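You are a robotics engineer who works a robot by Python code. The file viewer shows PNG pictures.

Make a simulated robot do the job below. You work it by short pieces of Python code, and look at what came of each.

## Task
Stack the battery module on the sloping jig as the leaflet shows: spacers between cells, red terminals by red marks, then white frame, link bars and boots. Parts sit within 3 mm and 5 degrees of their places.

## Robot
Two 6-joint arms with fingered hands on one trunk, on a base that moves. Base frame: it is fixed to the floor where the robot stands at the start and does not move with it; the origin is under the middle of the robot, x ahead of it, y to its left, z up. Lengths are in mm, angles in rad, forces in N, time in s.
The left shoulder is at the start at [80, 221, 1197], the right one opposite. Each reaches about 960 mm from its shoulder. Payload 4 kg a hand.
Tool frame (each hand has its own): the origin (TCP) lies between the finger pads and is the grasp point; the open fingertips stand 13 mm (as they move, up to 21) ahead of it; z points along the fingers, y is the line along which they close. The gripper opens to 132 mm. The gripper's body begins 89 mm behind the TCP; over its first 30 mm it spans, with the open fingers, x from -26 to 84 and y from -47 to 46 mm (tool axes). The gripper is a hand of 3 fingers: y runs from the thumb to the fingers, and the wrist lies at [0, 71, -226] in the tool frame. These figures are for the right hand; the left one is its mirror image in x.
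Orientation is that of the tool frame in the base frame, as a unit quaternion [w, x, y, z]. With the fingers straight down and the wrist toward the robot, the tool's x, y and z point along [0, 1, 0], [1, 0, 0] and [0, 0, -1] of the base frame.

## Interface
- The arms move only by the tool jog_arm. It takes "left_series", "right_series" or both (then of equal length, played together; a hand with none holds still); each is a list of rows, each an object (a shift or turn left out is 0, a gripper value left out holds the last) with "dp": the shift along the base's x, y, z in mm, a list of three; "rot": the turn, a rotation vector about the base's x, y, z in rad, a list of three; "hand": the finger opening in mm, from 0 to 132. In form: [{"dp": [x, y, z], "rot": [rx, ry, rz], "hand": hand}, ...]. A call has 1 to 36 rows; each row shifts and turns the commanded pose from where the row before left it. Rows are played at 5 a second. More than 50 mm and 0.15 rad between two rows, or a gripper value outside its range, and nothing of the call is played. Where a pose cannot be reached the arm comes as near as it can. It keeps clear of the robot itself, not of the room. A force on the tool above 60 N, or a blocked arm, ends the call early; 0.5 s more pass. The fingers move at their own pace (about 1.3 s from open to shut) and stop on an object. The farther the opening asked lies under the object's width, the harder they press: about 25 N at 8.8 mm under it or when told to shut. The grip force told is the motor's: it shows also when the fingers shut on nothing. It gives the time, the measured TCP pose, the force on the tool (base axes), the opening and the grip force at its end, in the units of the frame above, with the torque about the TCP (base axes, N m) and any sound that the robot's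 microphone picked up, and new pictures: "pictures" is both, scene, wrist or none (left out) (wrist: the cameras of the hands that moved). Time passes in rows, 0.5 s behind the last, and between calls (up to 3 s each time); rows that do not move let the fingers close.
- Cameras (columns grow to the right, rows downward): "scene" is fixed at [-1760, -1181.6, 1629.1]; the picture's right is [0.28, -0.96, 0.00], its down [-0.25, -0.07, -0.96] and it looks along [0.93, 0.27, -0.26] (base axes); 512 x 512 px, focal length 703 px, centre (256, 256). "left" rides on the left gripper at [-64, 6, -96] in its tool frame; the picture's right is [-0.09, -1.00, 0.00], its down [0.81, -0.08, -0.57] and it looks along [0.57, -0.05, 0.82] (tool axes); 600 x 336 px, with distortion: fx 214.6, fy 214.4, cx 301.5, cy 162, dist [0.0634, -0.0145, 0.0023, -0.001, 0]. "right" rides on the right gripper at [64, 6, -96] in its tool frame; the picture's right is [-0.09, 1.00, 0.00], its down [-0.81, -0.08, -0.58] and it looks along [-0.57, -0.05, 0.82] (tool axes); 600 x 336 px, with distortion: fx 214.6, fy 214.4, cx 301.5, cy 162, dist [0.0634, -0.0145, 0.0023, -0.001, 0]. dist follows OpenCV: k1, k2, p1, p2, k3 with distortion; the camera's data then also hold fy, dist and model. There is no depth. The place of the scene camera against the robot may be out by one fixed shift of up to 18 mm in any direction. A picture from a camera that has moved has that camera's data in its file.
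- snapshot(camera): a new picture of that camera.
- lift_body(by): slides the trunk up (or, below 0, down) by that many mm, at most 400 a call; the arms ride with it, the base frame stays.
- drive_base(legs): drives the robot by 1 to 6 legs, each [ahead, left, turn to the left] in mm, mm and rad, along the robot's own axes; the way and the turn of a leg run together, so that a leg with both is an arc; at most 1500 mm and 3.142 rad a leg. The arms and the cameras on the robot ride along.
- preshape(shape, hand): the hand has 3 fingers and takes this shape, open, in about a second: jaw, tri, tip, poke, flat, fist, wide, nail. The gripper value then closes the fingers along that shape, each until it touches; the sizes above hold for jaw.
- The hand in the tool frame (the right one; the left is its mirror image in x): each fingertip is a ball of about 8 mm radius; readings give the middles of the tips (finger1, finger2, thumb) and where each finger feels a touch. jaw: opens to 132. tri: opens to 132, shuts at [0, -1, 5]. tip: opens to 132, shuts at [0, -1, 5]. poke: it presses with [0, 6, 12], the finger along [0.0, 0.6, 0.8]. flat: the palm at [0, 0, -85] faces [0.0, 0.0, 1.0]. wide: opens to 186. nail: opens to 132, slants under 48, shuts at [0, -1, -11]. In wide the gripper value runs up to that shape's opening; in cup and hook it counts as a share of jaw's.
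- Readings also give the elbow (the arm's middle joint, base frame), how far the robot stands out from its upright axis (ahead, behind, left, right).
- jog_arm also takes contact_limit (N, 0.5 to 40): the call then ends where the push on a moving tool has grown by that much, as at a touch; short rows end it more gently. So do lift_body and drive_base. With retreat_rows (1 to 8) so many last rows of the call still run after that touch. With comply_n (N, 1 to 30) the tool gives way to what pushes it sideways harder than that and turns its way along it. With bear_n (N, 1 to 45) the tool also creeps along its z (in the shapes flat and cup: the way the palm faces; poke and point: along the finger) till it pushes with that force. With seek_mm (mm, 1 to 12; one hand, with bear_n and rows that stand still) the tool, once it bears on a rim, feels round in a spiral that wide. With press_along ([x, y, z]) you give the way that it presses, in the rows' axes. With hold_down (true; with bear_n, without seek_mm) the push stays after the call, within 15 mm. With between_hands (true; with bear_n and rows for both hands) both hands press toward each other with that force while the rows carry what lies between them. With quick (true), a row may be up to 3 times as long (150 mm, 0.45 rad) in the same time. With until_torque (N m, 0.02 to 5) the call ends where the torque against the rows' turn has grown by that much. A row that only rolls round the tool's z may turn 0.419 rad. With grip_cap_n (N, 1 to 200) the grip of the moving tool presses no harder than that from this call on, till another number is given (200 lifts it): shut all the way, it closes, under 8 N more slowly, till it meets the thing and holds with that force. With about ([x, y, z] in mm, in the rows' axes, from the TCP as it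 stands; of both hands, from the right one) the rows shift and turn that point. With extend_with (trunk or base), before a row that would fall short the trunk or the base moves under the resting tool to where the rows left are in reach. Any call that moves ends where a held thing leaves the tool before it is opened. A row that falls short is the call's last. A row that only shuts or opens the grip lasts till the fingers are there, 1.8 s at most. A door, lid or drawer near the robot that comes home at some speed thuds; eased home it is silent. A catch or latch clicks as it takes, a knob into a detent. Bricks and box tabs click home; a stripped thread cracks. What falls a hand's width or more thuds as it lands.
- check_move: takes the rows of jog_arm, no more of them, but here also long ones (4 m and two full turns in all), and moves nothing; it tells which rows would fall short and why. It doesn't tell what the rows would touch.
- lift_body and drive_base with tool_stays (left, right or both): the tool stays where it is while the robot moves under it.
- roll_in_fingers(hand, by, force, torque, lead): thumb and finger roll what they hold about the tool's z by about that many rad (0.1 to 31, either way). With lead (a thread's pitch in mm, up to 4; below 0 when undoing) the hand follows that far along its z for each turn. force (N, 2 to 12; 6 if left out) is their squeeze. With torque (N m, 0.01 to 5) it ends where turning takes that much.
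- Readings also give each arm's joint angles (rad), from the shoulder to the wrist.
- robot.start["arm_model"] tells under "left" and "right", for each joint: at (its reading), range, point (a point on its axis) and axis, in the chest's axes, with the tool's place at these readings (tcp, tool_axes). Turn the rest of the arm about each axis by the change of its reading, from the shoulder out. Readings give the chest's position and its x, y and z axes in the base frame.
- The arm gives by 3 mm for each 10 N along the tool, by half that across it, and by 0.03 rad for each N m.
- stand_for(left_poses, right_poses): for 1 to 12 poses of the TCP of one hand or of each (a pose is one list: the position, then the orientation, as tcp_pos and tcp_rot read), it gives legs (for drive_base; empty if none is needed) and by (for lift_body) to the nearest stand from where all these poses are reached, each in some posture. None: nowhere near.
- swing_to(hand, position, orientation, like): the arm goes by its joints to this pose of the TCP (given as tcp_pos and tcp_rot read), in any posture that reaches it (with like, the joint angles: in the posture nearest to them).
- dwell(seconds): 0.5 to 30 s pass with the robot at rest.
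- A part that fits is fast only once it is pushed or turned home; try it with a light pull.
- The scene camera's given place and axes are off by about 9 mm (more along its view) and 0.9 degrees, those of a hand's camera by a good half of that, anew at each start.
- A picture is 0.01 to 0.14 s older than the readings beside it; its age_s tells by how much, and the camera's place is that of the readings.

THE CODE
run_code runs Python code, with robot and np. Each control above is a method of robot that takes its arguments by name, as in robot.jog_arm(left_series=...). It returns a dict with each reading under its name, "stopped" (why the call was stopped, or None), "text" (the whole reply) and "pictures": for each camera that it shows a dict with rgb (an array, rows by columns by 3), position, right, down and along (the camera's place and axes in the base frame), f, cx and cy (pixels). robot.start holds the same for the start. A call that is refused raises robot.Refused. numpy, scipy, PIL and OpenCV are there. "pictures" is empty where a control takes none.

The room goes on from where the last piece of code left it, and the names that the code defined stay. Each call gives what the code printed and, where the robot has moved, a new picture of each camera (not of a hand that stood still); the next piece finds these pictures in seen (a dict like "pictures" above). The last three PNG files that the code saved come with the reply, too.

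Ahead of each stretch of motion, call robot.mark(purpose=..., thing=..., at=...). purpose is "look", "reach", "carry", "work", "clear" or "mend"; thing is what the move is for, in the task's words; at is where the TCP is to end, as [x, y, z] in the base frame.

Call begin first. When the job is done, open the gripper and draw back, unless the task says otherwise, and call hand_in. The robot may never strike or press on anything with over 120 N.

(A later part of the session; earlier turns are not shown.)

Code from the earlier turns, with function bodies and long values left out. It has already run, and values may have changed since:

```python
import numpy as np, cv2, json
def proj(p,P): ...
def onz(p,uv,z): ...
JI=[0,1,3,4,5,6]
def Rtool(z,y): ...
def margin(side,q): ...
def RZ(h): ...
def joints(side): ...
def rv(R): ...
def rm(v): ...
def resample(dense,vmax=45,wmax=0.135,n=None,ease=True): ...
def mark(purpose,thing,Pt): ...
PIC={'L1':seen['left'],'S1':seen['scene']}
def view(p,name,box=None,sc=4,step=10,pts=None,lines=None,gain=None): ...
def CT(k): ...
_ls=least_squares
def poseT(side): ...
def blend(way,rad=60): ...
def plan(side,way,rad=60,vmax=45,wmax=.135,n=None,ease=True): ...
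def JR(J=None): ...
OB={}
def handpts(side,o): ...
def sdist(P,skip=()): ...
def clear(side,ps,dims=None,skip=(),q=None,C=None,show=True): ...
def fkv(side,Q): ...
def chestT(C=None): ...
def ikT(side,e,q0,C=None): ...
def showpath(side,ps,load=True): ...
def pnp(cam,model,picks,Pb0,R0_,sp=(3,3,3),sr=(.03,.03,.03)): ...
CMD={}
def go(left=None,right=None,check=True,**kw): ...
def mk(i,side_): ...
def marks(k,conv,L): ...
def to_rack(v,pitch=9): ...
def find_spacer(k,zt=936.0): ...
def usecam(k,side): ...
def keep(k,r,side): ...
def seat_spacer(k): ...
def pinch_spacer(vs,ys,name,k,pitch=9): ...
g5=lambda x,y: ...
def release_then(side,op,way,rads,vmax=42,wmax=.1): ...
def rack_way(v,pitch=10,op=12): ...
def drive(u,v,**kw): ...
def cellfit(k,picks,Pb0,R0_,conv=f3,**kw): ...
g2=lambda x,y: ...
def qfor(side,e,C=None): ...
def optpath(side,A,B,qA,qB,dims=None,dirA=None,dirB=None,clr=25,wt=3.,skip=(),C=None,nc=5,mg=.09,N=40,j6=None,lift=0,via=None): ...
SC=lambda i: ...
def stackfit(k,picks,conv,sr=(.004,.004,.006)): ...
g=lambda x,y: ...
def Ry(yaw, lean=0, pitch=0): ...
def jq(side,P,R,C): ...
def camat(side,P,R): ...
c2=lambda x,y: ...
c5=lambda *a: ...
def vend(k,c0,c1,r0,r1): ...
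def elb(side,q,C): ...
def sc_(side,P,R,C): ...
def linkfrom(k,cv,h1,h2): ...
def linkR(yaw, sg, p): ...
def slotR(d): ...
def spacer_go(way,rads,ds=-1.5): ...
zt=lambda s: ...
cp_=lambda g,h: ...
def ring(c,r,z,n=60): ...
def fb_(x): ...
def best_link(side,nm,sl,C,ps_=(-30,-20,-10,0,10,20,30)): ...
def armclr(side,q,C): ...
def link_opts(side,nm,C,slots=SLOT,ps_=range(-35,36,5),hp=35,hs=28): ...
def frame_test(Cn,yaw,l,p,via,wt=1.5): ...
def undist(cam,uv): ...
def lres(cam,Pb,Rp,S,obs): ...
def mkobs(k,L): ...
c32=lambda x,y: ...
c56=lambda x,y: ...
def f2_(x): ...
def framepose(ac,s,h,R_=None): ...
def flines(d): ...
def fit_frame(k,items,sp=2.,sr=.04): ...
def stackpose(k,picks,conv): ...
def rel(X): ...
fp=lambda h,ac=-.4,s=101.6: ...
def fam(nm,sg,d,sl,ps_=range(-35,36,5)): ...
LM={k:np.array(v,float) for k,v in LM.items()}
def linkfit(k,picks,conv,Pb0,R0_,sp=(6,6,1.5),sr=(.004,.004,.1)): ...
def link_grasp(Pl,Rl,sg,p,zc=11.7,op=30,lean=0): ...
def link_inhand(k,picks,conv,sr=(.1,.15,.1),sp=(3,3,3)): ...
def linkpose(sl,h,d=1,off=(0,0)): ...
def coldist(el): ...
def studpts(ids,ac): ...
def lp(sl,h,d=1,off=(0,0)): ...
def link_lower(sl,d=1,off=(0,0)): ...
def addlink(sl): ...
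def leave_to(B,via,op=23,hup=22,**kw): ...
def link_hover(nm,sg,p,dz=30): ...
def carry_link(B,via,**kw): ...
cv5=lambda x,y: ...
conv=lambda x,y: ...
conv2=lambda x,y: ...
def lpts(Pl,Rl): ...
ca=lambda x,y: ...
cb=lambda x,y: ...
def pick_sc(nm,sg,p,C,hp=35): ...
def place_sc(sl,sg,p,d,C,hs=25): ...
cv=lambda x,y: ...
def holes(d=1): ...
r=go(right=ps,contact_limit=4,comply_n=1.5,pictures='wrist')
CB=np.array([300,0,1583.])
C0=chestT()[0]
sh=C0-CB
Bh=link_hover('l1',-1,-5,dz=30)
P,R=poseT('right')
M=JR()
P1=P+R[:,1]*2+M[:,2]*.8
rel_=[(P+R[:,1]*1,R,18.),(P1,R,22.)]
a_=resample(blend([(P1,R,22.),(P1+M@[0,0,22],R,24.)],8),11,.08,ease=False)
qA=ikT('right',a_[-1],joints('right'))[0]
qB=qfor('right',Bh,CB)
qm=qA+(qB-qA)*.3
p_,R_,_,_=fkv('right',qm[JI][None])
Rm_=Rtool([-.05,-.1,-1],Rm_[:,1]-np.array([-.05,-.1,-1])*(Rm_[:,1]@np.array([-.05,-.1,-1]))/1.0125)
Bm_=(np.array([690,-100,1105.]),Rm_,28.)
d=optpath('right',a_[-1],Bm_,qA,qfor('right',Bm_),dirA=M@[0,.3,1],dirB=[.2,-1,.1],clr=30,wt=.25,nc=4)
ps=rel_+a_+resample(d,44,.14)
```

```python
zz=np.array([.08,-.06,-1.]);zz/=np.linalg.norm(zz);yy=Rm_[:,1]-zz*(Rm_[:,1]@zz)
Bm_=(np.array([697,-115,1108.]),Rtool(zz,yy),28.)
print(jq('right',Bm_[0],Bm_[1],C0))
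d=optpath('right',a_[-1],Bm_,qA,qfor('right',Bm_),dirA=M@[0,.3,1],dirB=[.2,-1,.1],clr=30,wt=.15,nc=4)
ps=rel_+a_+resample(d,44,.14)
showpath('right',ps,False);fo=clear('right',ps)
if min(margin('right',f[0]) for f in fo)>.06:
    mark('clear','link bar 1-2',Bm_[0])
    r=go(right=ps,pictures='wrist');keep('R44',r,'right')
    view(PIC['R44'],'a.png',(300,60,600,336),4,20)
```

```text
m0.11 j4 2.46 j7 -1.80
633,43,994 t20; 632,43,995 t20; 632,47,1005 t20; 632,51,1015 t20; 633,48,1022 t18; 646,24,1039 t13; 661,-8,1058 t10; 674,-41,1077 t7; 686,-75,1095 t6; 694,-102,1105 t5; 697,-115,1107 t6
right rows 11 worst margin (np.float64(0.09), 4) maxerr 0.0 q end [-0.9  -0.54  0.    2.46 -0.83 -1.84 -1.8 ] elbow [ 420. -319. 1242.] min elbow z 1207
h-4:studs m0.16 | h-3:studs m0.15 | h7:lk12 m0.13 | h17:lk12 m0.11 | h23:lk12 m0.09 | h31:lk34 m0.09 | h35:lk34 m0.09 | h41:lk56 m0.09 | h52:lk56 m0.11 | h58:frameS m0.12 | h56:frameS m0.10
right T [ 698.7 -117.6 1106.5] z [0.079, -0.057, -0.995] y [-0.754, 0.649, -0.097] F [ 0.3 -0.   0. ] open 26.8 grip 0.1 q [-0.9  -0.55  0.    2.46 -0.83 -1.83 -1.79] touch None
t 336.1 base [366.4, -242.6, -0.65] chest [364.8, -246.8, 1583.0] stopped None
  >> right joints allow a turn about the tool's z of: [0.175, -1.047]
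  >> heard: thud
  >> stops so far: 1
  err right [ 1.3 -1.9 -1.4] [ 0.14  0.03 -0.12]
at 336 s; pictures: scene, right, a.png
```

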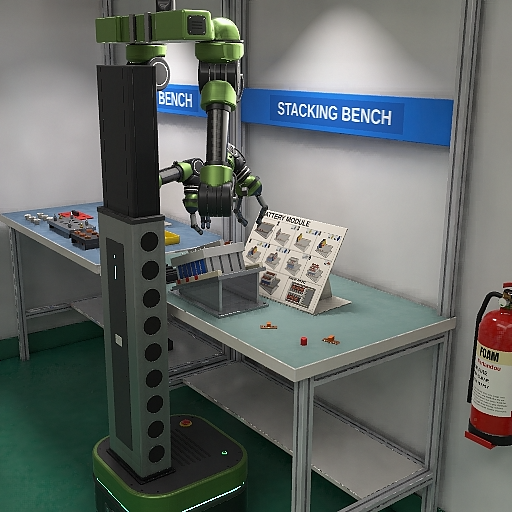

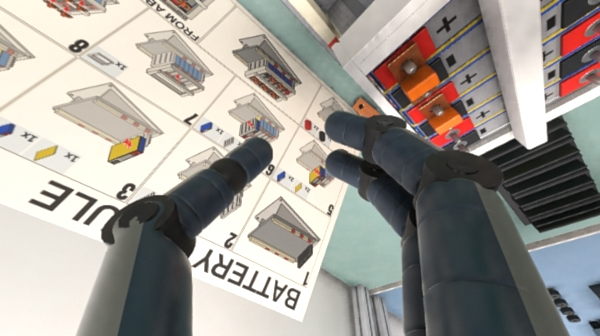

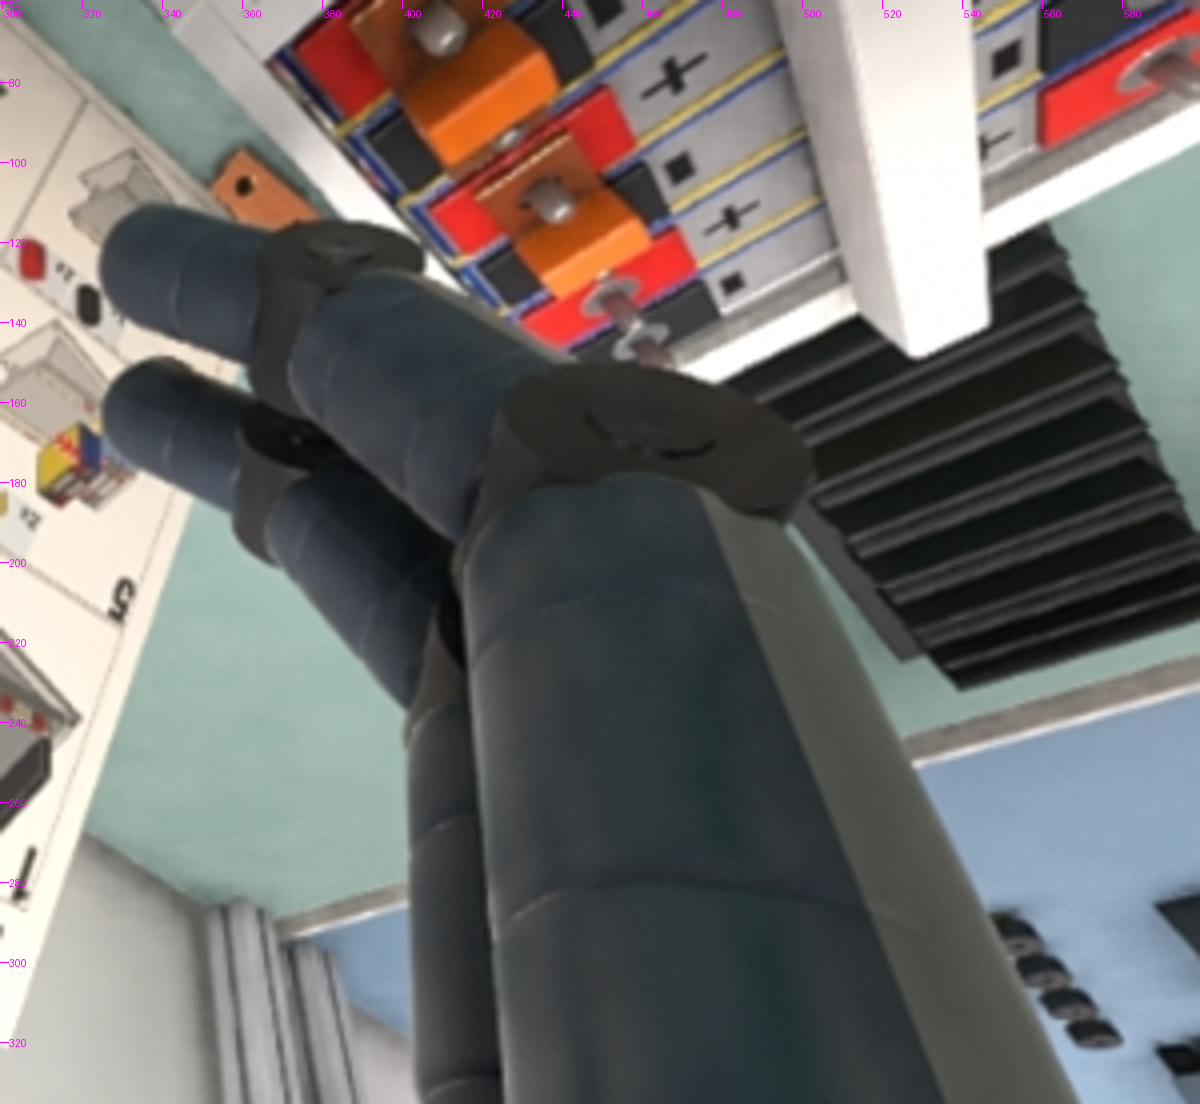

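```python
r=robot.snapshot(camera='left');keep('L60',r,'left')
view(PIC['L60'],'a.png',(0,0,600,336),2,50)
view(PIC['R44'],'b.png',(335,80,405,140),14,10)
PIC['S93']=seen['scene'];view(PIC['S93'],'c.png',(160,220,300,330),8,20)
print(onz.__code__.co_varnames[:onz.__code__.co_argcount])
for z in (842.2,845,857): print(onz(CT('R44'),(360,106),z))
```

```text
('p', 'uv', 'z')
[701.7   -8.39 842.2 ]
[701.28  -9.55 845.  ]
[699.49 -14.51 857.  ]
at 336 s; pictures: a.png, b.png, c.png
```

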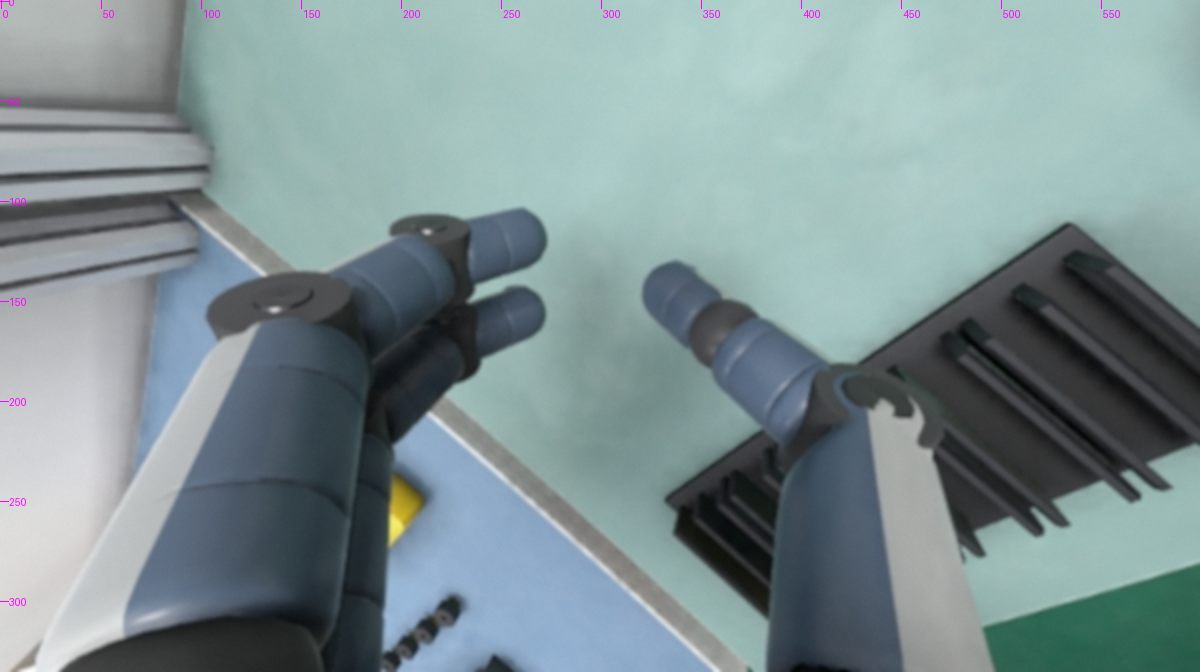

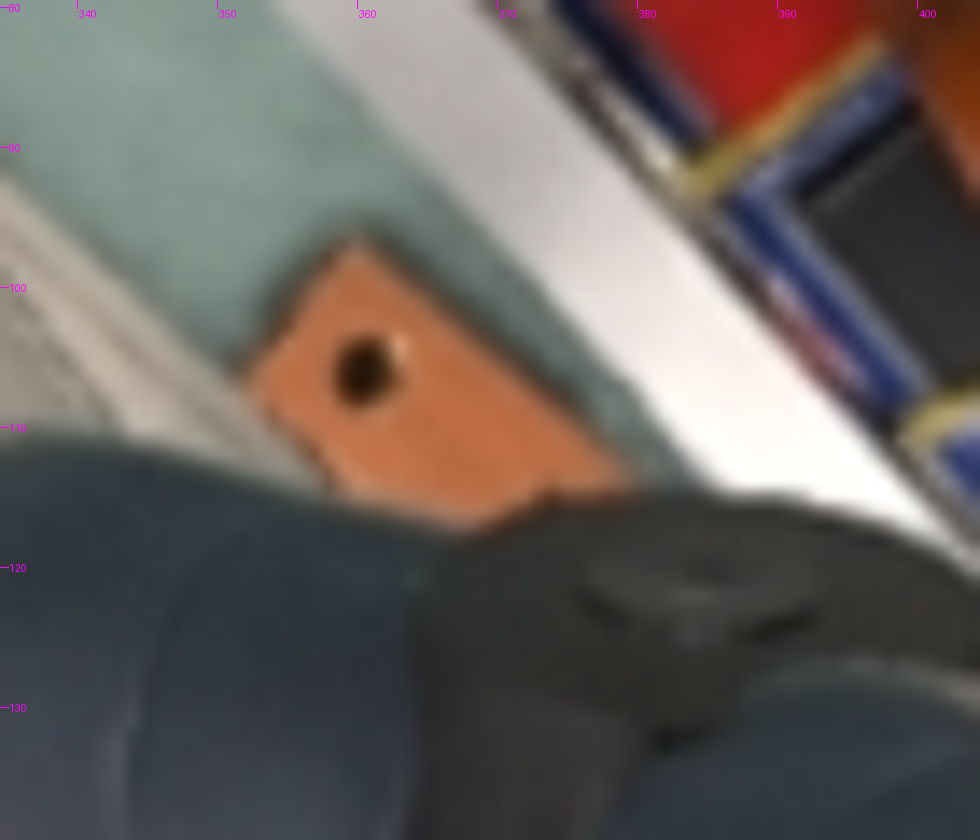

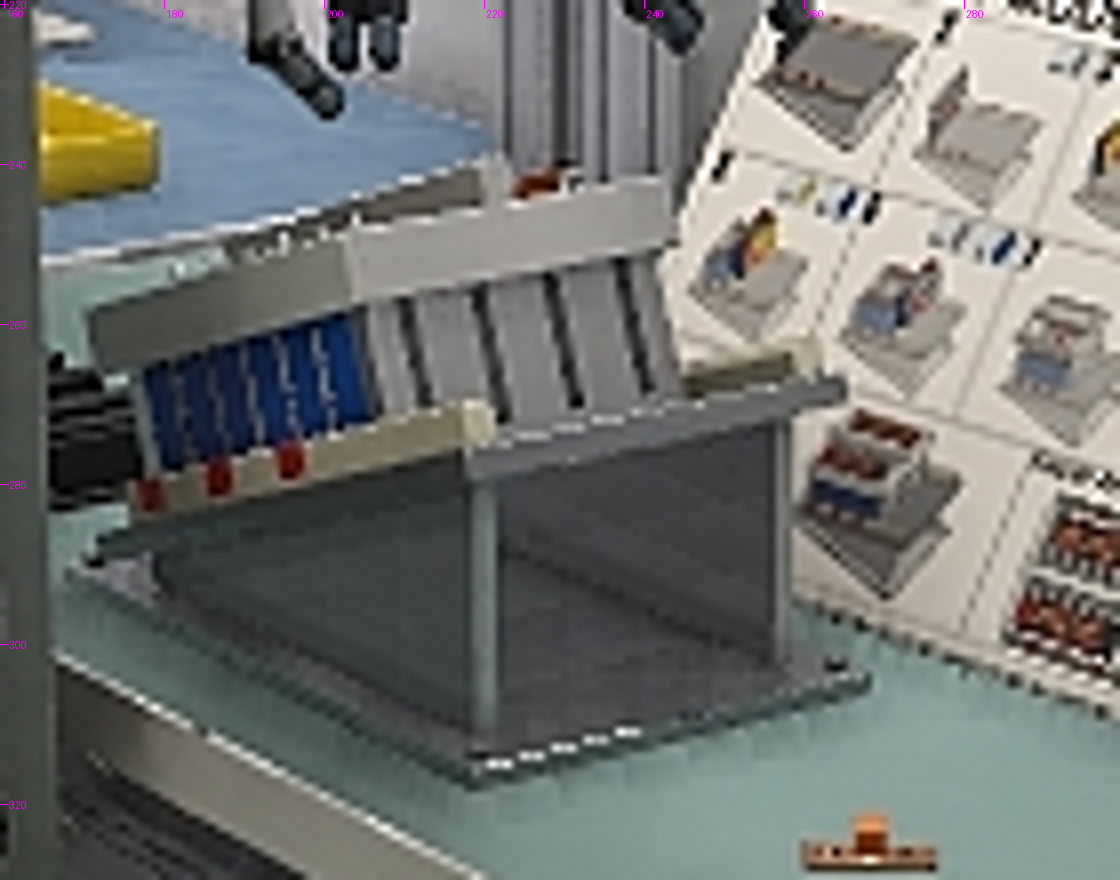

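```python
OB.pop('lk12',None)
C0=chestT()[0]
cam=CT('R44')
for z in (857,):
    print([onz(cam,u,z).round(1).tolist() for u in((360,96.3),(351.8,107),(380,114),(358.5,114.5),(360.5,106))])
print('leaflet foot',[onz(cam,u,842.2).round(1).tolist() for u in((335,92),(351,105.5))])
RLp=Rtool([0,0,-1],[0,1,0])
for z in (862,900,1000): print('L pick',z,jq('left',[700,0,z],RLp,C0))
Rx=lambda a:rm([np.radians(a),0,0])
RRd=Rtool([0,0,-1],[-1,0,0])
for u,v,z in ((680,20,1200),(720,20,1200),(720,20,1150),(760,20,1220),(700,60,1150),(720,100,1120)):
  for a in (70,90,110,125):
    RL_=Rx(-a)@RLp;RR_=Rx(180-a)@RRd;Pc=np.array([u,v,z],float)
    aL,qL=sc_('left',Pc-RL_[:,2]*5,RL_,C0);aR,qR=sc_('right',Pc-RR_[:,2]*15,RR_,C0)
    print((u,v,z),a,'L %.2f'%aL,None if qL is None else qL.round(1),'R %.2f'%aR,None if qR is None else qR.round(1))
print(joints('left'),joints('right'))
```

```text
[[690.1, -27.4, 857.0], [709.9, -22.1, 857.0], [684.7, 18.6, 857.0], [709.9, -4.3, 857.0], [698.9, -14.0, 857.0]]
leaflet foot [[716.4, -55.4, 842.2], [711.9, -19.4, 842.2]]
L pick 862 m0.87 j4 1.59 j7 2.03
L pick 900 m0.84 j4 1.73 j7 2.11
L pick 1000 m0.52 j4 2.05 j7 2.28
(680, 20, 1200) 70 L 0.13 [ 0.1 -0.6  0.   2.2  1.9 -1.7  1.6] R 0.03 [ 0.1 -0.7  0.   1.9  2.1 -1.1  2.8]
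(680, 20, 1200) 90 L 0.25 [ 0.  -0.5  0.   1.9  2.3 -1.7  1.4] R -0.34 [ 0.3 -0.8  0.   2.2  1.6 -1.1  3. ]
(680, 20, 1200) 110 L 0.17 [-0.2 -0.5  0.   1.6  2.6 -1.8  1.2] R -0.12 [ 0.1 -0.8  0.   2.5  1.2 -1.  -3.1]
(680, 20, 1200) 125 L -0.02 [-0.4 -0.4  0.   1.4  2.9 -2.   1. ] R -0.05 [-0.2 -0.8  0.   2.6  0.7 -0.9 -2.8]
(720, 20, 1200) 70 L 0.23 [ 0.1 -0.5  0.   2.1  1.9 -1.6  1.6] R 0.14 [ 0.1 -0.6  0.   1.9  2.1 -1.1  2.9]
(720, 20, 1200) 90 L 0.31 [ 0.  -0.4  0.   1.8  2.3 -1.7  1.4] R -0.10 [ 0.2 -0.7  0.   2.2  1.6 -1.1  3.1]
(720, 20, 1200) 110 L 0.18 [-0.2 -0.4  0.   1.5  2.6 -1.8  1.2] R -0.01 [ 0.1 -0.7  0.   2.4  1.2 -1.  -3. ]
(720, 20, 1200) 125 L -0.01 [-0.4 -0.3  0.   1.3  2.9 -2.   1.1] R 0.00 [-0.1 -0.7  0.   2.6  0.7 -1.  -2.7]
(720, 20, 1150) 70 L 0.25 [ 0.1 -0.5  0.   1.9  1.9 -1.7  1.5] R 0.16 [ 0.1 -0.5  0.   1.7  2.1 -1.1  2.7]
(720, 20, 1150) 90 L 0.22 [ 0.  -0.4  0.   1.6  2.2 -1.8  1.3] R -0.07 [ 0.2 -0.6  0.   2.   1.7 -1.1  2.9]
(720, 20, 1150) 110 L 0.05 [-0.2 -0.3  0.   1.3  2.6 -2.   1.2] R -0.11 [ 0.1 -0.7  0.   2.3  1.2 -1.   3.1]
(720, 20, 1150) 125 L -0.14 [-0.4 -0.2  0.   1.   2.9 -2.1  1. ] R 0.13 [-0.1 -0.7  0.   2.4  0.8 -0.9 -2.9]
(760, 20, 1220) 70 L 0.42 [ 0.1 -0.4  0.   2.1  1.9 -1.6  1.7] R 0.05 [ 0.1 -0.5  0.   1.9  2.  -1.   3. ]
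(760, 20, 1220) 90 L 0.37 [ 0.  -0.4  0.   1.8  2.3 -1.6  1.5] R -0.10 [ 0.1 -0.6  0.   2.2  1.5 -1.  -3.1]
(760, 20, 1220) 110 L 0.24 [-0.1 -0.3  0.   1.6  2.6 -1.8  1.3] R 0.14 [ 0.1 -0.6  0.   2.4  1.1 -1.  -2.9]
(760, 20, 1220) 125 L -0.02 [-0.3 -0.2  0.   1.3  2.9 -1.9  1.2] R 0.02 [-0.1 -0.5  0.   2.5  0.7 -1.1 -2.7]
(700, 60, 1150) 70 L -0.07 [ 0.3 -0.5  0.   2.   1.9 -1.9  1.6] R 0.47 [-0.2 -0.6  0.   1.7  2.4 -0.9  2.5]
(700, 60, 1150) 90 L 0.05 [ 0.2 -0.4  0.   1.7  2.2 -2.   1.5] R 0.21 [-0.1 -0.7  0.   2.   1.8 -0.8  2.8]
(700, 60, 1150) 110 L -0.05 [ 0.  -0.3  0.   1.4  2.5 -2.1  1.3] R -0.04 [-0.2 -0.7  0.   2.3  1.2 -0.6 -3. ]
(700, 60, 1150) 125 L -0.19 [-0.2 -0.2  0.   1.1  2.8 -2.2  1.2] R 0.13 [-0.5 -0.7  0.   2.4  0.4 -0.7 -2.5]
(720, 100, 1120) 70 L -0.02 [ 0.4 -0.4  0.   1.8  1.9 -2.   1.6] R 0.21 [-0.5 -0.5  0.   1.6  2.7 -0.8  2.2]
(720, 100, 1120) 90 L -0.10 [ 0.4 -0.3  0.   1.5  2.2 -2.1  1.5] R 0.40 [-0.4 -0.6  0.   1.9  2.  -0.6  2.6]
(720, 100, 1120) 110 L -0.21 [ 0.2 -0.2  0.   1.1  2.5 -2.2  1.4] R 0.13 [-0.5 -0.6  0.   2.1  1.  -0.4 -2.9]
(720, 100, 1120) 125 L -0.35 [ 0.  -0.1  0.   0.9  2.8 -2.4  1.3] R 0.27 [-0.6 -0.6  0.   2.3  0.2 -0.6 -2.2]
[ 0.23 -0.46  0.    2.15  0.25 -1.98  0.3 ] [-0.9  -0.55  0.    2.46 -0.83 -1.83 -1.79]
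at 336 s; pictures: none, as the robot has not moved
```

```python
c,Ro,h=OB['leaflet'];print(c,Ro,h)
cor_=[c+Ro@(h*np.array([0,sy,sz])) for sy in(-1,1) for sz in(-1,1)];print(np.round(cor_,1))
c2,Ro2,h2=OB['leafstand'];print(c2,Ro2,h2)
print([np.round(proj(CT('R44'),p),1).tolist() for p in cor_])
bl=[cor_[0]+(cor_[2]-cor_[0])*t for t in np.linspace(.4,1,13)]
view(PIC['R44'],'a.png',(220,0,440,336),4,20,pts=[np.ravel(proj(CT('R44'),p)) for p in bl+cor_[2:]])
view(PIC['R42'],'b.png',(120,0,340,200),5,20,pts=[np.ravel(proj(CT('R42'),p)) for p in bl+cor_[2:]])
RLp=Rtool([0,0,-1],[0,1,0]);qLp=sc_('left',np.array([720,130,862.]),RLp,C0)[1];print(qLp)
e=lp('12',20,-1);qRp=qfor('right',e);qR0=joints('right')
from scipy.spatial.transform import Rotation as Rot
rng=np.random.default_rng(0);res=[]
Rs_=Rot.random(2500,random_state=1).as_matrix()
for Rk in Rs_:
    if Rk[1,2]>-.3: continue      # tab points toward the right arm
    for Pc in ([700,20,1200],[760,20,1220],[700,100,1150],[760,100,1170],[700,-60,1220]):
        Pc=np.array(Pc,float)
        RL_=Rtool(Rk[:,2],Rk[:,0]);aL,qL=sc_('left',Pc-RL_[:,2]*5,RL_,C0)
        if aL<.15: continue
        for sg in(1,-1):
            RR_=Rtool(-Rk[:,2],sg*Rk[:,1]);aR,qR=sc_('right',Pc-RR_[:,2]*15,RR_,C0)
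            if aR<.15: continue
            cost=np.abs(qL-qLp).max()*.7+np.abs(qR-qRp).max()+.2*np.linalg.norm(qL-qLp)+.3*np.linalg.norm(qR-qRp)
            res.append((cost,Pc,Rk,sg,aL,aR,qL,qR))
res.sort(key=lambda x:x[0])
for x in res[:12]: print('%.2f'%x[0],x[1],'tab',x[2][:,2].round(2),'long',x[2][:,0].round(2),x[3],'%.2f %.2f'%(x[4],x[5]),x[6].round(1),x[7].round(1))
print(qRp)
```

```text
[ 817.12 -163.67  977.24] [[ 0.86 -0.02  0.51]
 [ 0.02  1.    0.01]
 [-0.51  0.    0.86]] [  3.  227.5 150. ]
[[ 745.  -392.5  848. ]
 [ 897.2 -389.8 1106.5]
 [ 737.    62.5  848. ]
 [ 889.3   65.1 1106.5]]
[ 828.  -165.   846.2] [[1. 0. 0.]
 [0. 1. 0.]
 [0. 0. 1.]] [ 87.5 227.5   4. ]
[[[104.3, -122.8]], [[236.9, 155.6]], [[367.9, 146.2]], [[298.5, 333.9]]]
[-0.22 -0.39  0.    1.67  0.74 -1.21  1.55]
2.90 [ 760.  100. 1170.] tab [-0.23 -0.95  0.2 ] long [-0.79  0.06 -0.62] -1 0.36 0.24 [ 0.3 -0.3  0.   1.6  2.2 -1.6  2.4] [-0.5 -0.6  0.   2.3  0.2 -0.9 -1.2]
2.91 [ 760.  100. 1170.] tab [-0.31 -0.93  0.2 ] long [-0.91  0.23 -0.33] -1 0.22 0.22 [ 0.3 -0.3  0.   1.6  1.9 -1.6  2.8] [-0.5 -0.6  0.   2.3  0.3 -1.1 -0.9]
3.02 [ 760.  100. 1170.] tab [-0.34 -0.91  0.25] long [-0.91  0.24 -0.35] -1 0.24 0.19 [ 0.3 -0.2  0.   1.6  2.  -1.6  2.8] [-0.6 -0.6  0.   2.4  0.2 -1.2 -0.8]
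3.03 [ 760.  100. 1170.] tab [-0.26 -0.96  0.06] long [-0.89  0.21 -0.4 ] -1 0.30 0.31 [ 0.4 -0.3  0.   1.7  1.9 -1.6  2.7] [-0.4 -0.6  0.   2.3  0.5 -0.9 -1.2]
3.19 [ 760.  100. 1170.] tab [-0.37 -0.93 -0.01] long [-0.74  0.3  -0.6 ] -1 0.30 0.35 [ 0.3 -0.2  0.   1.7  1.9 -1.7  2.5] [-0.6 -0.7  0.   2.2  0.2 -0.5 -0.9]
3.32 [ 700.  100. 1150.] tab [-0.34 -0.91  0.25] long [-0.91  0.24 -0.35] -1 0.22 0.18 [ 0.4 -0.4  0.   1.6  2.  -1.7  2.7] [-0.9 -0.7  0.   2.4 -0.  -1.  -0.6]
3.40 [ 760.  100. 1170.] tab [ 0.02 -0.93  0.38] long [-0.42 -0.35 -0.84] -1 0.22 0.24 [ 0.2 -0.3  0.   1.4  2.6 -1.8  1.8] [-0.4 -0.5  0.   2.3  0.4 -0.9 -2. ]
3.41 [ 760.   20. 1220.] tab [-0.37 -0.93 -0.01] long [-0.74  0.3  -0.6 ] -1 0.43 0.16 [ 0.  -0.3  0.   1.9  2.  -1.4  2.6] [-0.1 -0.8  0.   2.4  0.8 -0.9 -1.7]
3.45 [ 760.  100. 1170.] tab [-0.1  -0.99  0.  ] long [-0.7   0.07 -0.71] -1 0.24 0.40 [ 0.4 -0.4  0.   1.7  2.  -1.6  2.3] [-0.3 -0.6  0.   2.2  0.8 -0.8 -1.8]
3.56 [ 700.   20. 1200.] tab [-0.37 -0.93 -0.01] long [-0.74  0.3  -0.6 ] -1 0.33 0.17 [ 0.  -0.4  0.   1.9  2.  -1.4  2.5] [-0.1 -0.9  0.   2.4  0.9 -0.7 -1.8]
3.57 [ 760.  100. 1170.] tab [ 0.06 -0.97  0.23] long [-0.49 -0.23 -0.84] -1 0.24 0.33 [ 0.3 -0.4  0.   1.6  2.4 -1.7  1.9] [-0.3 -0.5  0.   2.2  0.7 -0.9 -2.1]
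3.76 [ 760.  100. 1170.] tab [ 0.94 -0.32 -0.1 ] long [0.25 0.48 0.84] 1 0.18 0.15 [-0.7 -0.9  0.   2.4  0.1 -0.6  0.6] [-0.3  0.3  0.   1.3  1.3 -1.9 -2.8]
[-1.38 -0.14  0.    1.87 -0.74 -1.88 -2.01]
at 336 s; pictures: a.png, b.png
```

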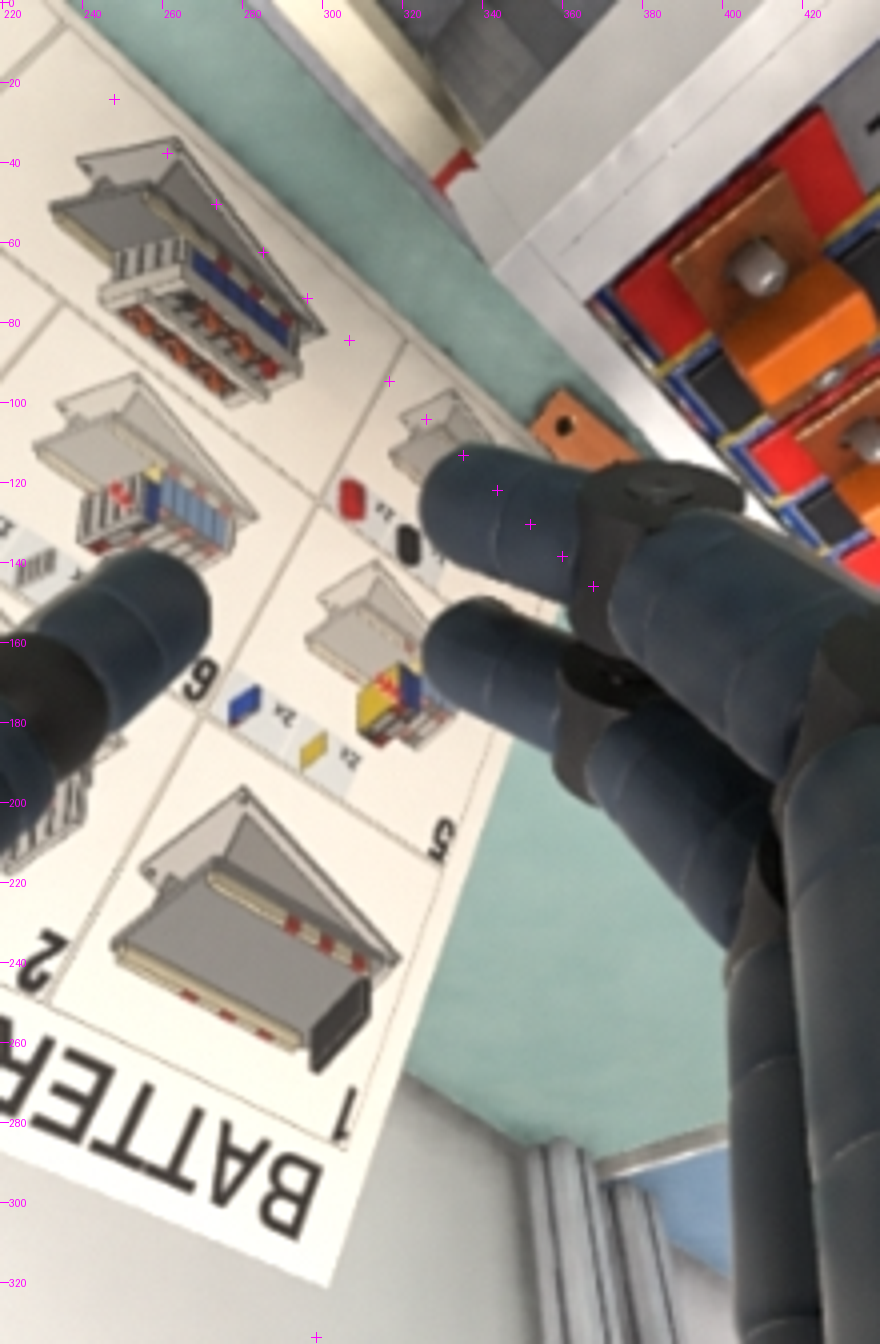

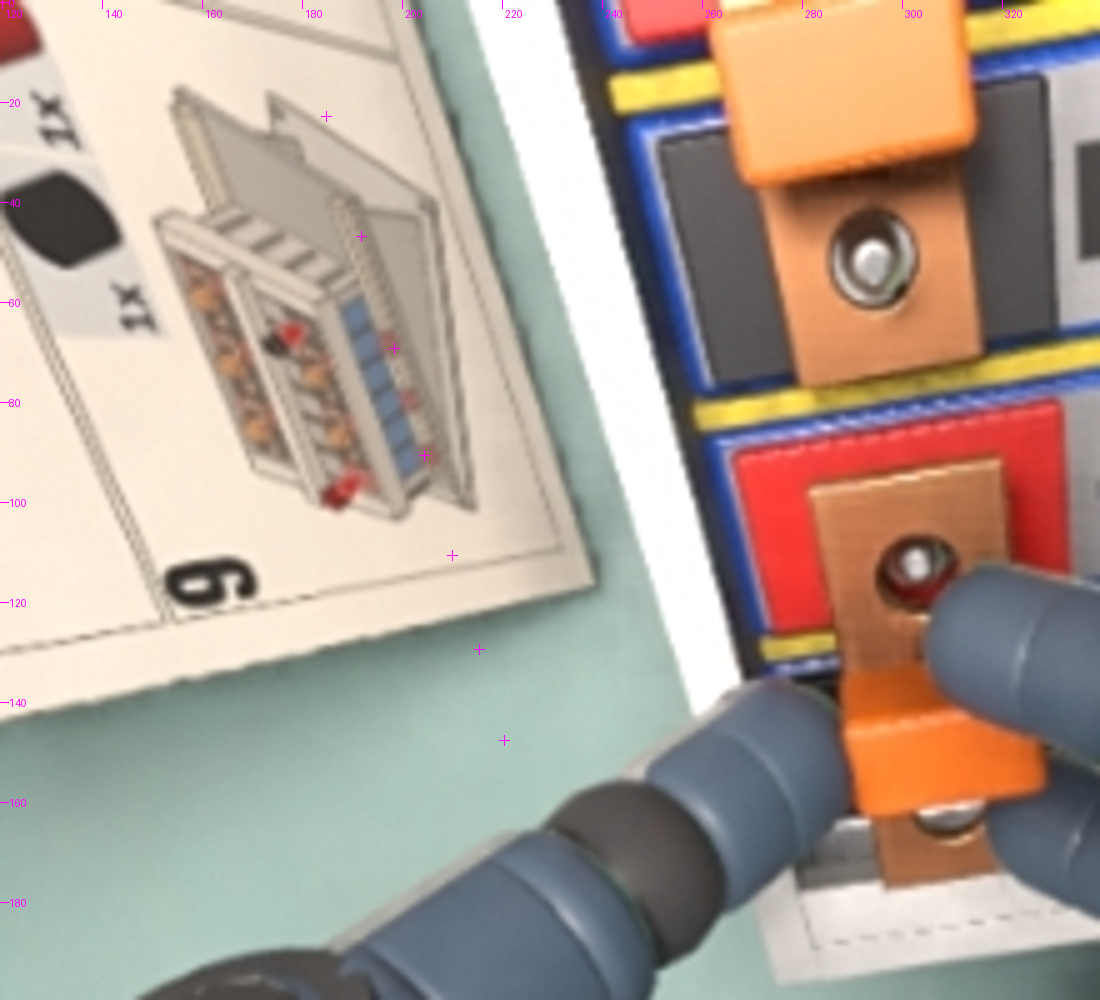

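```python
from PIL import Image
S0=robot.start['pictures']['scene']['rgb'];S1=PIC['S93']['rgb']
im=np.concatenate([np.array(Image.fromarray(np.asarray(s,np.uint8)[195:325,230:370]).resize((700,650),Image.BICUBIC)) for s in(S0,S1)],1);Image.fromarray(im).save('a.png')
print('R42 corner',onz(CT('R42'),(238.5,116.5),843),'R41',onz(CT('R41'),(240,128),843))
print('R42 edge',onz(CT('R42'),(199,0),843),'R44 edge',onz(CT('R44'),(235.5,0),843),onz(CT('R44'),(335,92),843))
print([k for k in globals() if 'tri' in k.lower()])
view(PIC['R38'],'b.png',(0,0,300,336),3,20,pts=[np.ravel(proj(CT('R38'),p)) for p in bl+cor_[2:]])
for k in ('R38','R41','R42','R44'): print(k,np.round(CT(k)['position'],1))
```

```text
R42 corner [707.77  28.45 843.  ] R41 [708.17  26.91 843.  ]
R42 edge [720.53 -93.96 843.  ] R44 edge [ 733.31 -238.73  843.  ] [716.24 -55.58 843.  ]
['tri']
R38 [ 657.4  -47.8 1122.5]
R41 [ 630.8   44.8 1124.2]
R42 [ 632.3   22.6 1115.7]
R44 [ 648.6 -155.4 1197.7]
at 336 s; pictures: a.png, b.png
```

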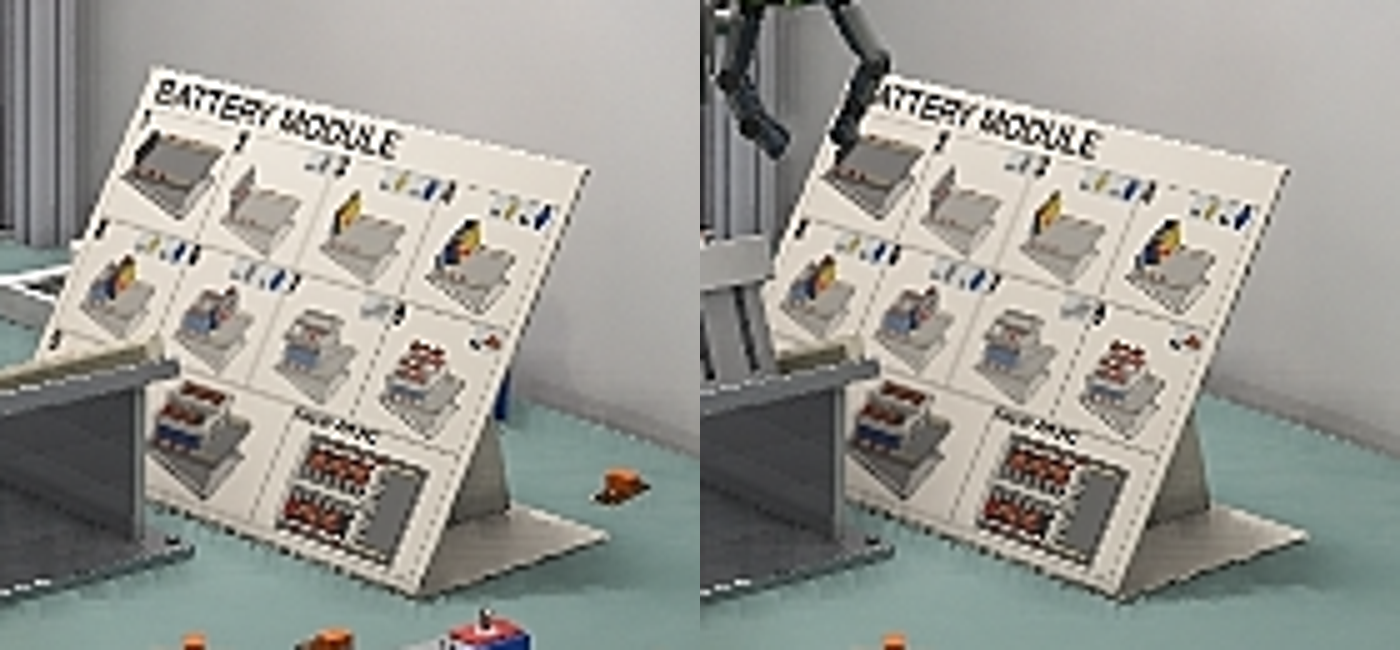

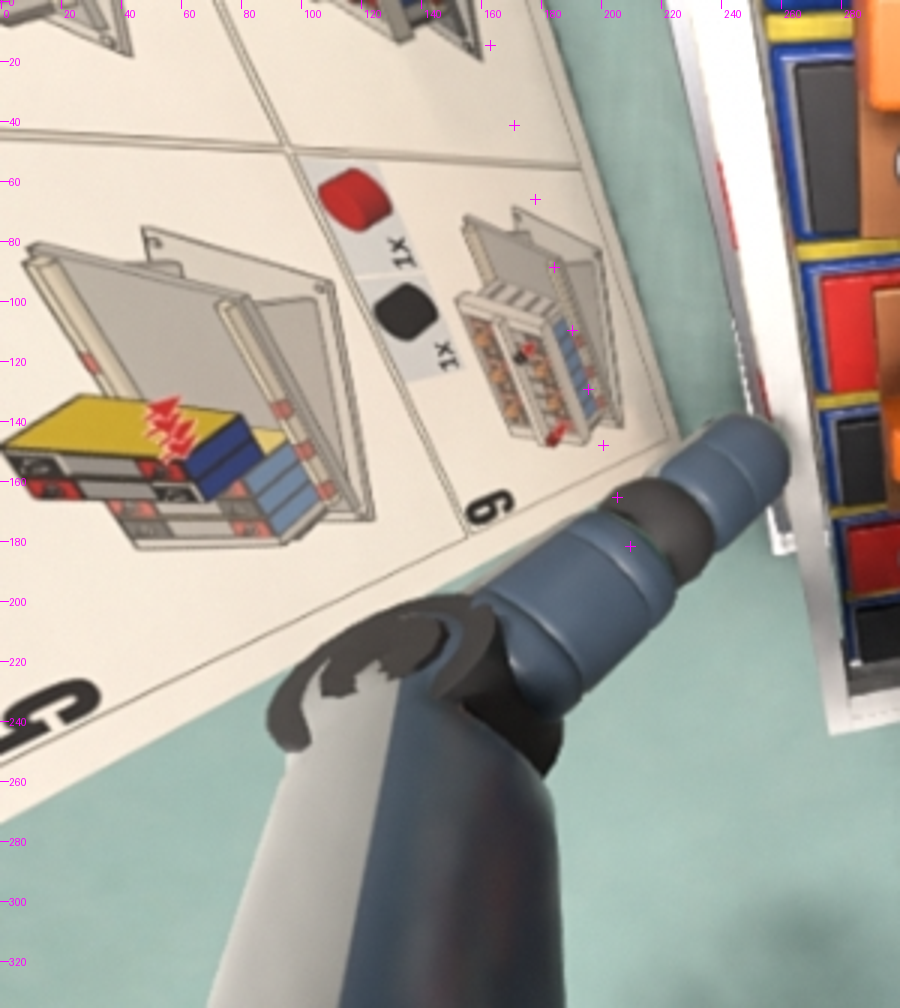

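```python
def lf_c(x):
    Rf=RZ(x[2])@rm([0,x[3],0]);o=np.array([x[0],x[1],843.]);return o,Rf
def lf_res(x):
    o,Rf=lf_c(x);W,Hh=x[4],x[5]
    BL,BR,TL,TR=o,o-Rf[:,1]*W,o+Rf[:,2]*Hh,o-Rf[:,1]*W+Rf[:,2]*Hh
    out=[]
    for k,p,u,w in(('R42',BL,(238.5,116.5),1),('R41',BL,(240,128),1),('R44',TL,(301.5,321),1),('S93',TL,(260.3,208),1),('S93',TR,(347,227.8),1),('S93',BR,(313.2,314.3),1)):
        out+=list((np.ravel(proj(CT(k),p))-u)*w)
    for k,u in(('R42',(199,0)),('R44',(235.5,0)),('R44',(335,92))): out.append((onz(CT(k),u,843)-o)@RZ(x[2])[:,0]/1.5)
    return np.array(out)
sol=_ls(lf_res,[708,28,.09,.53,430,300]);print(sol.x,np.degrees(sol.x[2:4]),sol.fun.round(1))
o,Rf=lf_c(sol.x);W,Hh=sol.x[4:6]
OB['leaflet']=(o-Rf[:,1]*W/2+Rf[:,2]*Hh/2+Rf[:,0]*2,Rf,np.array([2.5,W/2,Hh/2]))
Rz_=RZ(sol.x[2]);OB['leafstand']=(o-Rz_[:,1]*W/2+Rz_[:,0]*92+[0,0,2],Rz_,np.array([90,W/2,3.]))
print('corners',np.round([o,o-Rf[:,1]*W,o+Rf[:,2]*Hh,o-Rf[:,1]*W+Rf[:,2]*Hh],1))
print(OB['slope'],OB['frameS'])
addlink_=None
```

```text
[708.19  27.66   0.1    0.53 415.83 303.69] [ 5.46 30.23] [-0.5 -0.6  0.   0.6  0.4  0.1  0.7  0.3  0.3 -0.1 -0.4  0.1  0.5 -0.2  0.1]
corners [[ 708.2   27.7  843. ]
 [ 747.7 -386.3  843. ]
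 [ 860.4   42.2 1105.4]
 [ 900.  -371.7 1105.4]]
(array([579.26, -99.12, 868.68]), array([[ 1.  , -0.01, -0.  ],
       [ 0.01,  0.94,  0.35],
       [ 0.  , -0.35,  0.94]]), array([ 96., 160.,  55.])) (array([579.47, -24.73, 986.02]), array([[ 1.  , -0.01, -0.  ],
       [ 0.01,  0.94,  0.35],
       [ 0.  , -0.35,  0.94]]), array([ 83. , 111.5,  14. ]))
at 336 s; pictures: none, as the robot has not moved
```

```python
RK=rm([0,np.radians(6),0])@RLp;print(RK[:,2])
opk=110.
def thumb_tcp(Pt,R=None,op=None):
    R=RK if R is None else R;op=opk if op is None else op
    return (np.array(Pt,float)-R@[0,-(op/2+9),4],R,op)
B=thumb_tcp([700,22,915]);print(B[0],jq('left',B[0],B[1],C0))
CMD.pop('left',None)
PL,RL=poseT('left')
ps=plan('left',[(B[0]+[8,45,45],rm(rv(RK@RL.T)*.9)@RL,opk),B],50,40,.14)
showpath('left',ps,False);fo=clear('left',ps)
low=[thumb_tcp([696,16,z]) for z in(890,863,853)]+[thumb_tcp([696,v,853]) for v in (40,70,100)]
clear('left',low,skip=('table',))
qR=joints('right');print(elb('right',qR,C0)[:2],[elb('left',f[0],C0)[1].round() for f in fo[-3:]])
```

```text
[-0.1   0.   -0.99]
[700.42  86.   918.98] m0.71 j4 1.84 j7 1.87
746,260,997 t21; 741,243,993 t18; 736,226,988 t15; 731,209,984 t12; 726,192,979 t9; 721,175,975 t6; 716,158,971 t4; 711,139,963 t3; 705,114,946 t5; 701,94,927 t6; 700,86,918 t6
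left rows 11 worst margin (np.float64(0.03), 0) maxerr 0.0 q end [-0.41 -0.39  0.    1.84  0.7  -1.29  1.87] elbow [ 417.  290. 1222.] min elbow z 1222
h135:table m0.03 | h130:table m0.06 | h111:frameS m0.09 | h88:frameS m0.14 | h68:frameS m0.20 | h51:frameS m0.26 | h37:frameS m0.34 | h31:frameS m0.43 | h31:frameS m0.56 | h31:rail1 m0.67 | h26:rail1 m0.71
left rows 6 worst margin (np.float64(0.63), 5) maxerr 0.0 q end [-0.06 -0.4   0.    1.65  0.72 -1.37  1.48] elbow [ 407.  254. 1222.] min elbow z 1217
h14:slope m0.77 | h13:leaflet m0.80 | h7:leaflet m0.81 | h12:leaflet m0.79 | h14:slope m0.72 | h30:slope m0.63
(array([ 415.05, -322.01, 1243.09]), array([ 624.17,  -60.91, 1323.86])) [array([ 728.,  179., 1172.]), array([ 726.,  163., 1153.]), array([ 724.,  156., 1143.])]
at 336 s; pictures: none, as the robot has not moved
```

```python
mark('mend','link bar 1-2',B[0])
ps=plan('left',[(B[0]+[8,45,45],rm(rv(RK@RL.T)*.75)@RL,opk),B],50,40,.145)
clear('left',ps)
r=go(left=ps,pictures='wrist');keep('L61',r,'left')
print([l for l in r['text'].split('\n') if 'left_fingertips' in l])
u=np.ravel(proj(CT('L61'),[697,0,857]));print(u)
bx=(int(u[0])-60,int(u[1])-50,int(u[0])+60,int(u[1])+50);print(bx)
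view(PIC['L61'],'a.png',bx,10,10)
```

```text
left rows 10 worst margin (np.float64(0.04), 0) maxerr 0.0 q end [-0.41 -0.39  0.    1.84  0.7  -1.29  1.87] elbow [ 417.  290. 1222.] min elbow z 1222
h134:table m0.04 | h125:frameS m0.07 | h97:frameS m0.12 | h69:frameS m0.19 | h46:frameS m0.27 | h27:frameS m0.35 | h23:frameS m0.45 | h26:frameS m0.57 | h29:rail1 m0.67 | h26:rail1 m0.71
left T [703.5  86.8 918.3] z [-0.107, 0.006, -0.994] y [0.001, 1.0, 0.006] F [-0.5  0.3  0.5] open 110.1 grip 0.1 q [-0.42 -0.39  0.    1.84  0.69 -1.3   1.88] touch None
t 338.7 base [366.5, -242.7, -0.65] chest [364.9, -247.0, 1583.1] stopped None
  >> left joints allow a turn about the tool's z of: [1.047, -0.698]
  >> stops so far: 1
  err left [ 3.   0.8 -0.7] [ 0.33  0.17 -0.07]
['left_fingertips: [[-12.5, 63.1, 5.0], [11.9, 62.7, 5.9], [-0.3, -63.9, 3.8]]']
[409.32 111.77]
(349, 61, 469, 161)
at 339 s; pictures: scene, left, a.png
```

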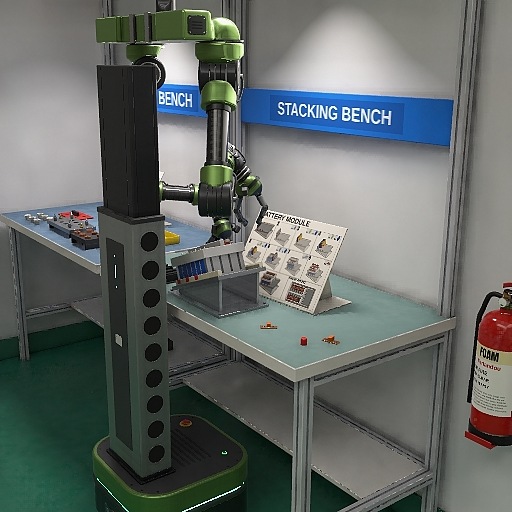

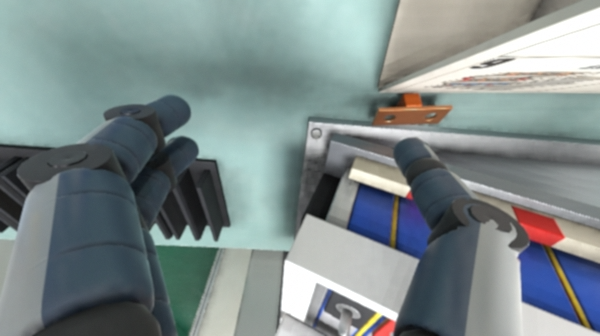

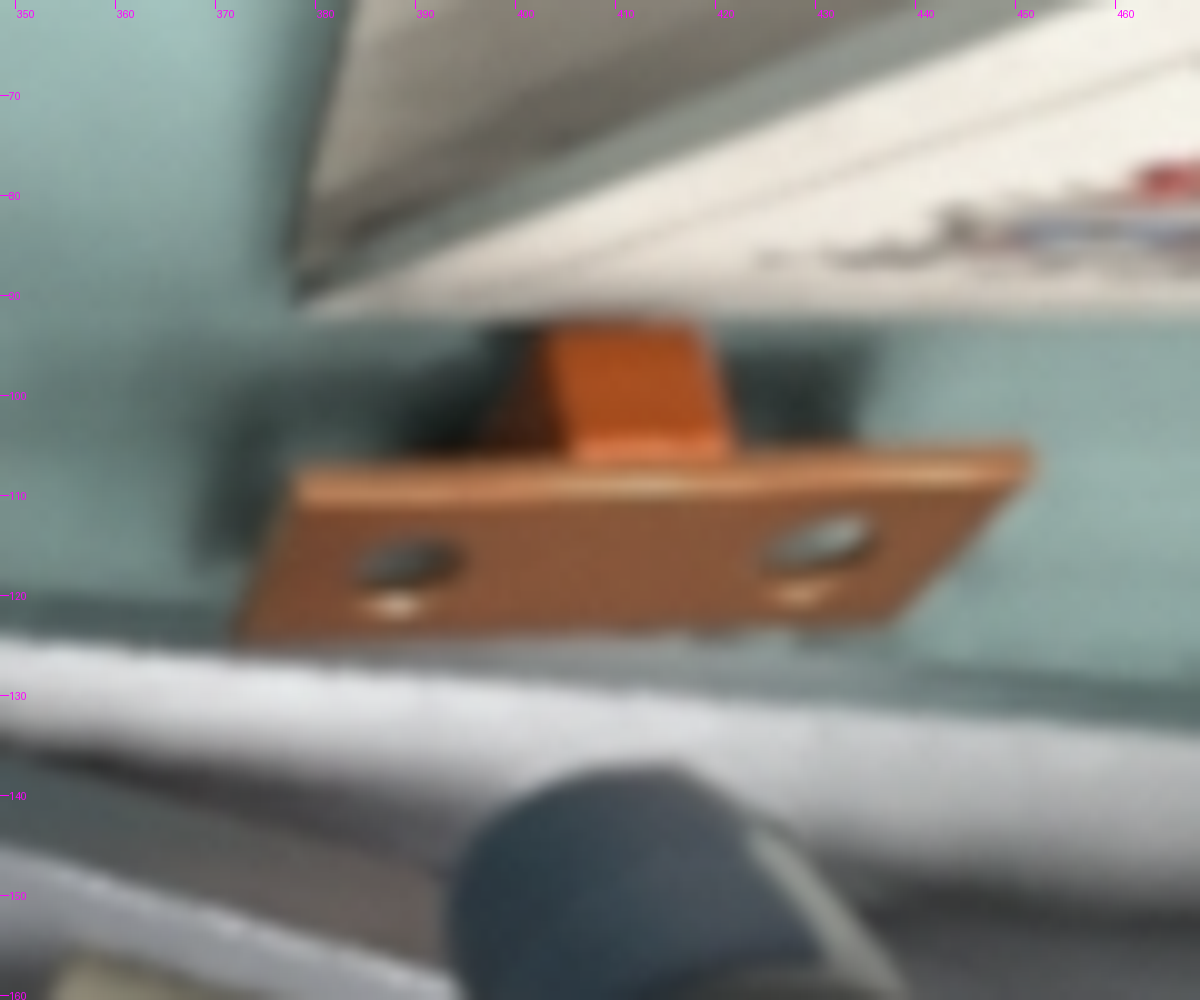

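```python
LM2=dict(LM)
for k in('c+l','c+r','c-l','c-r','h+','h-'): LM2['u'+k]=LM[k]*[1,1,0]
cv=lambda x,y:(x/10+348.5,y/10+60.5)
pk={'uc+l':(297,503),'uc-l':(1030,478),'uc+r':(228,648),'uc-r':(885,622),'c+l':(297,470),'c-l':(1030,445),'uh+':(408,568),'uh-':(818,548),'t+l':(545,325),'t-l':(697,322)}
Ru=RZ(np.radians(6))@np.array([[0,1,0],[1,0,0],[0,0,-1.]]).T
Pu,Ru=pnp(CT('L61'),LM2,{k:cv(*u) for k,u in pk.items()},np.array([697,0,856.9]),Ru,sp=(6,6,2),sr=(.1,.1,.15))
print(Pu,Ru,[ (k,(Pu+Ru@LM2[k]).round(1)) for k in('uh+','uh-','t+l','t-r','uc+l','uc+r','uc-l','uc-r')])
print('leaflet corner',onz(CT('L61'),(378.5,91.5),843),onz(CT('L61'),(469,92),843))
for z in(842.2,850,852): print('base edge',z,onz(CT('L61'),cv(0,640),z),onz(CT('L61'),cv(1200,740),z),onz(CT('L61'),(309,119.5),z))
view(PIC['L61'],'a.png',(280,80,480,240),6,20)
print(np.ravel(proj(CT('L61'),poseT('left')[0]+poseT('left')[1]@[-.3,-63.9,3.8])), (np.ravel(proj(CT('L61'),poseT('left')[0]+poseT('left')[1]@[-.3,-63.9,3.8]))-[348.5,60.5])*10)
```

```text
pnp shift [-0.64 -6.77 -0.45] rot deg [-26.15   0.21  -1.99] rms px 0.45
[693.2   -0.97 858.02] [[-0.14  0.89  0.44]
 [ 0.99  0.13  0.06]
 [-0.    0.44 -0.9 ]] [('uh+', array([691.1,  13.9, 858. ])), ('uh-', array([695.3, -15.8, 858.1])), ('t+l', array([707.7,   6.6, 849.2])), ('t-r', array([691.5,  -6.8, 840.4])), ('uc+l', array([698.5,  25.8, 862.3])), ('uc+r', array([680.7,  23.3, 853.5])), ('uc-l', array([705.7, -25.2, 862.5])), ('uc-r', array([687.9, -27.7, 853.7]))]
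leaflet corner [705.09  23.17 843.  ] [710.64 -45.33 843.  ]
base edge 842.2 [672.82  39.18 842.2 ] [673.07 -68.76 842.2 ] [674.24  74.97 842.2 ]
base edge 850 [677.33  41.41 850.  ] [677.56 -61.54 850.  ] [678.68  75.54 850.  ]
base edge 852 [678.48  41.98 852.  ] [678.71 -59.69 852.  ] [679.82  75.69 852.  ]
[410.72 152.55] [622.19 920.5 ]
at 339 s; pictures: a.png
```

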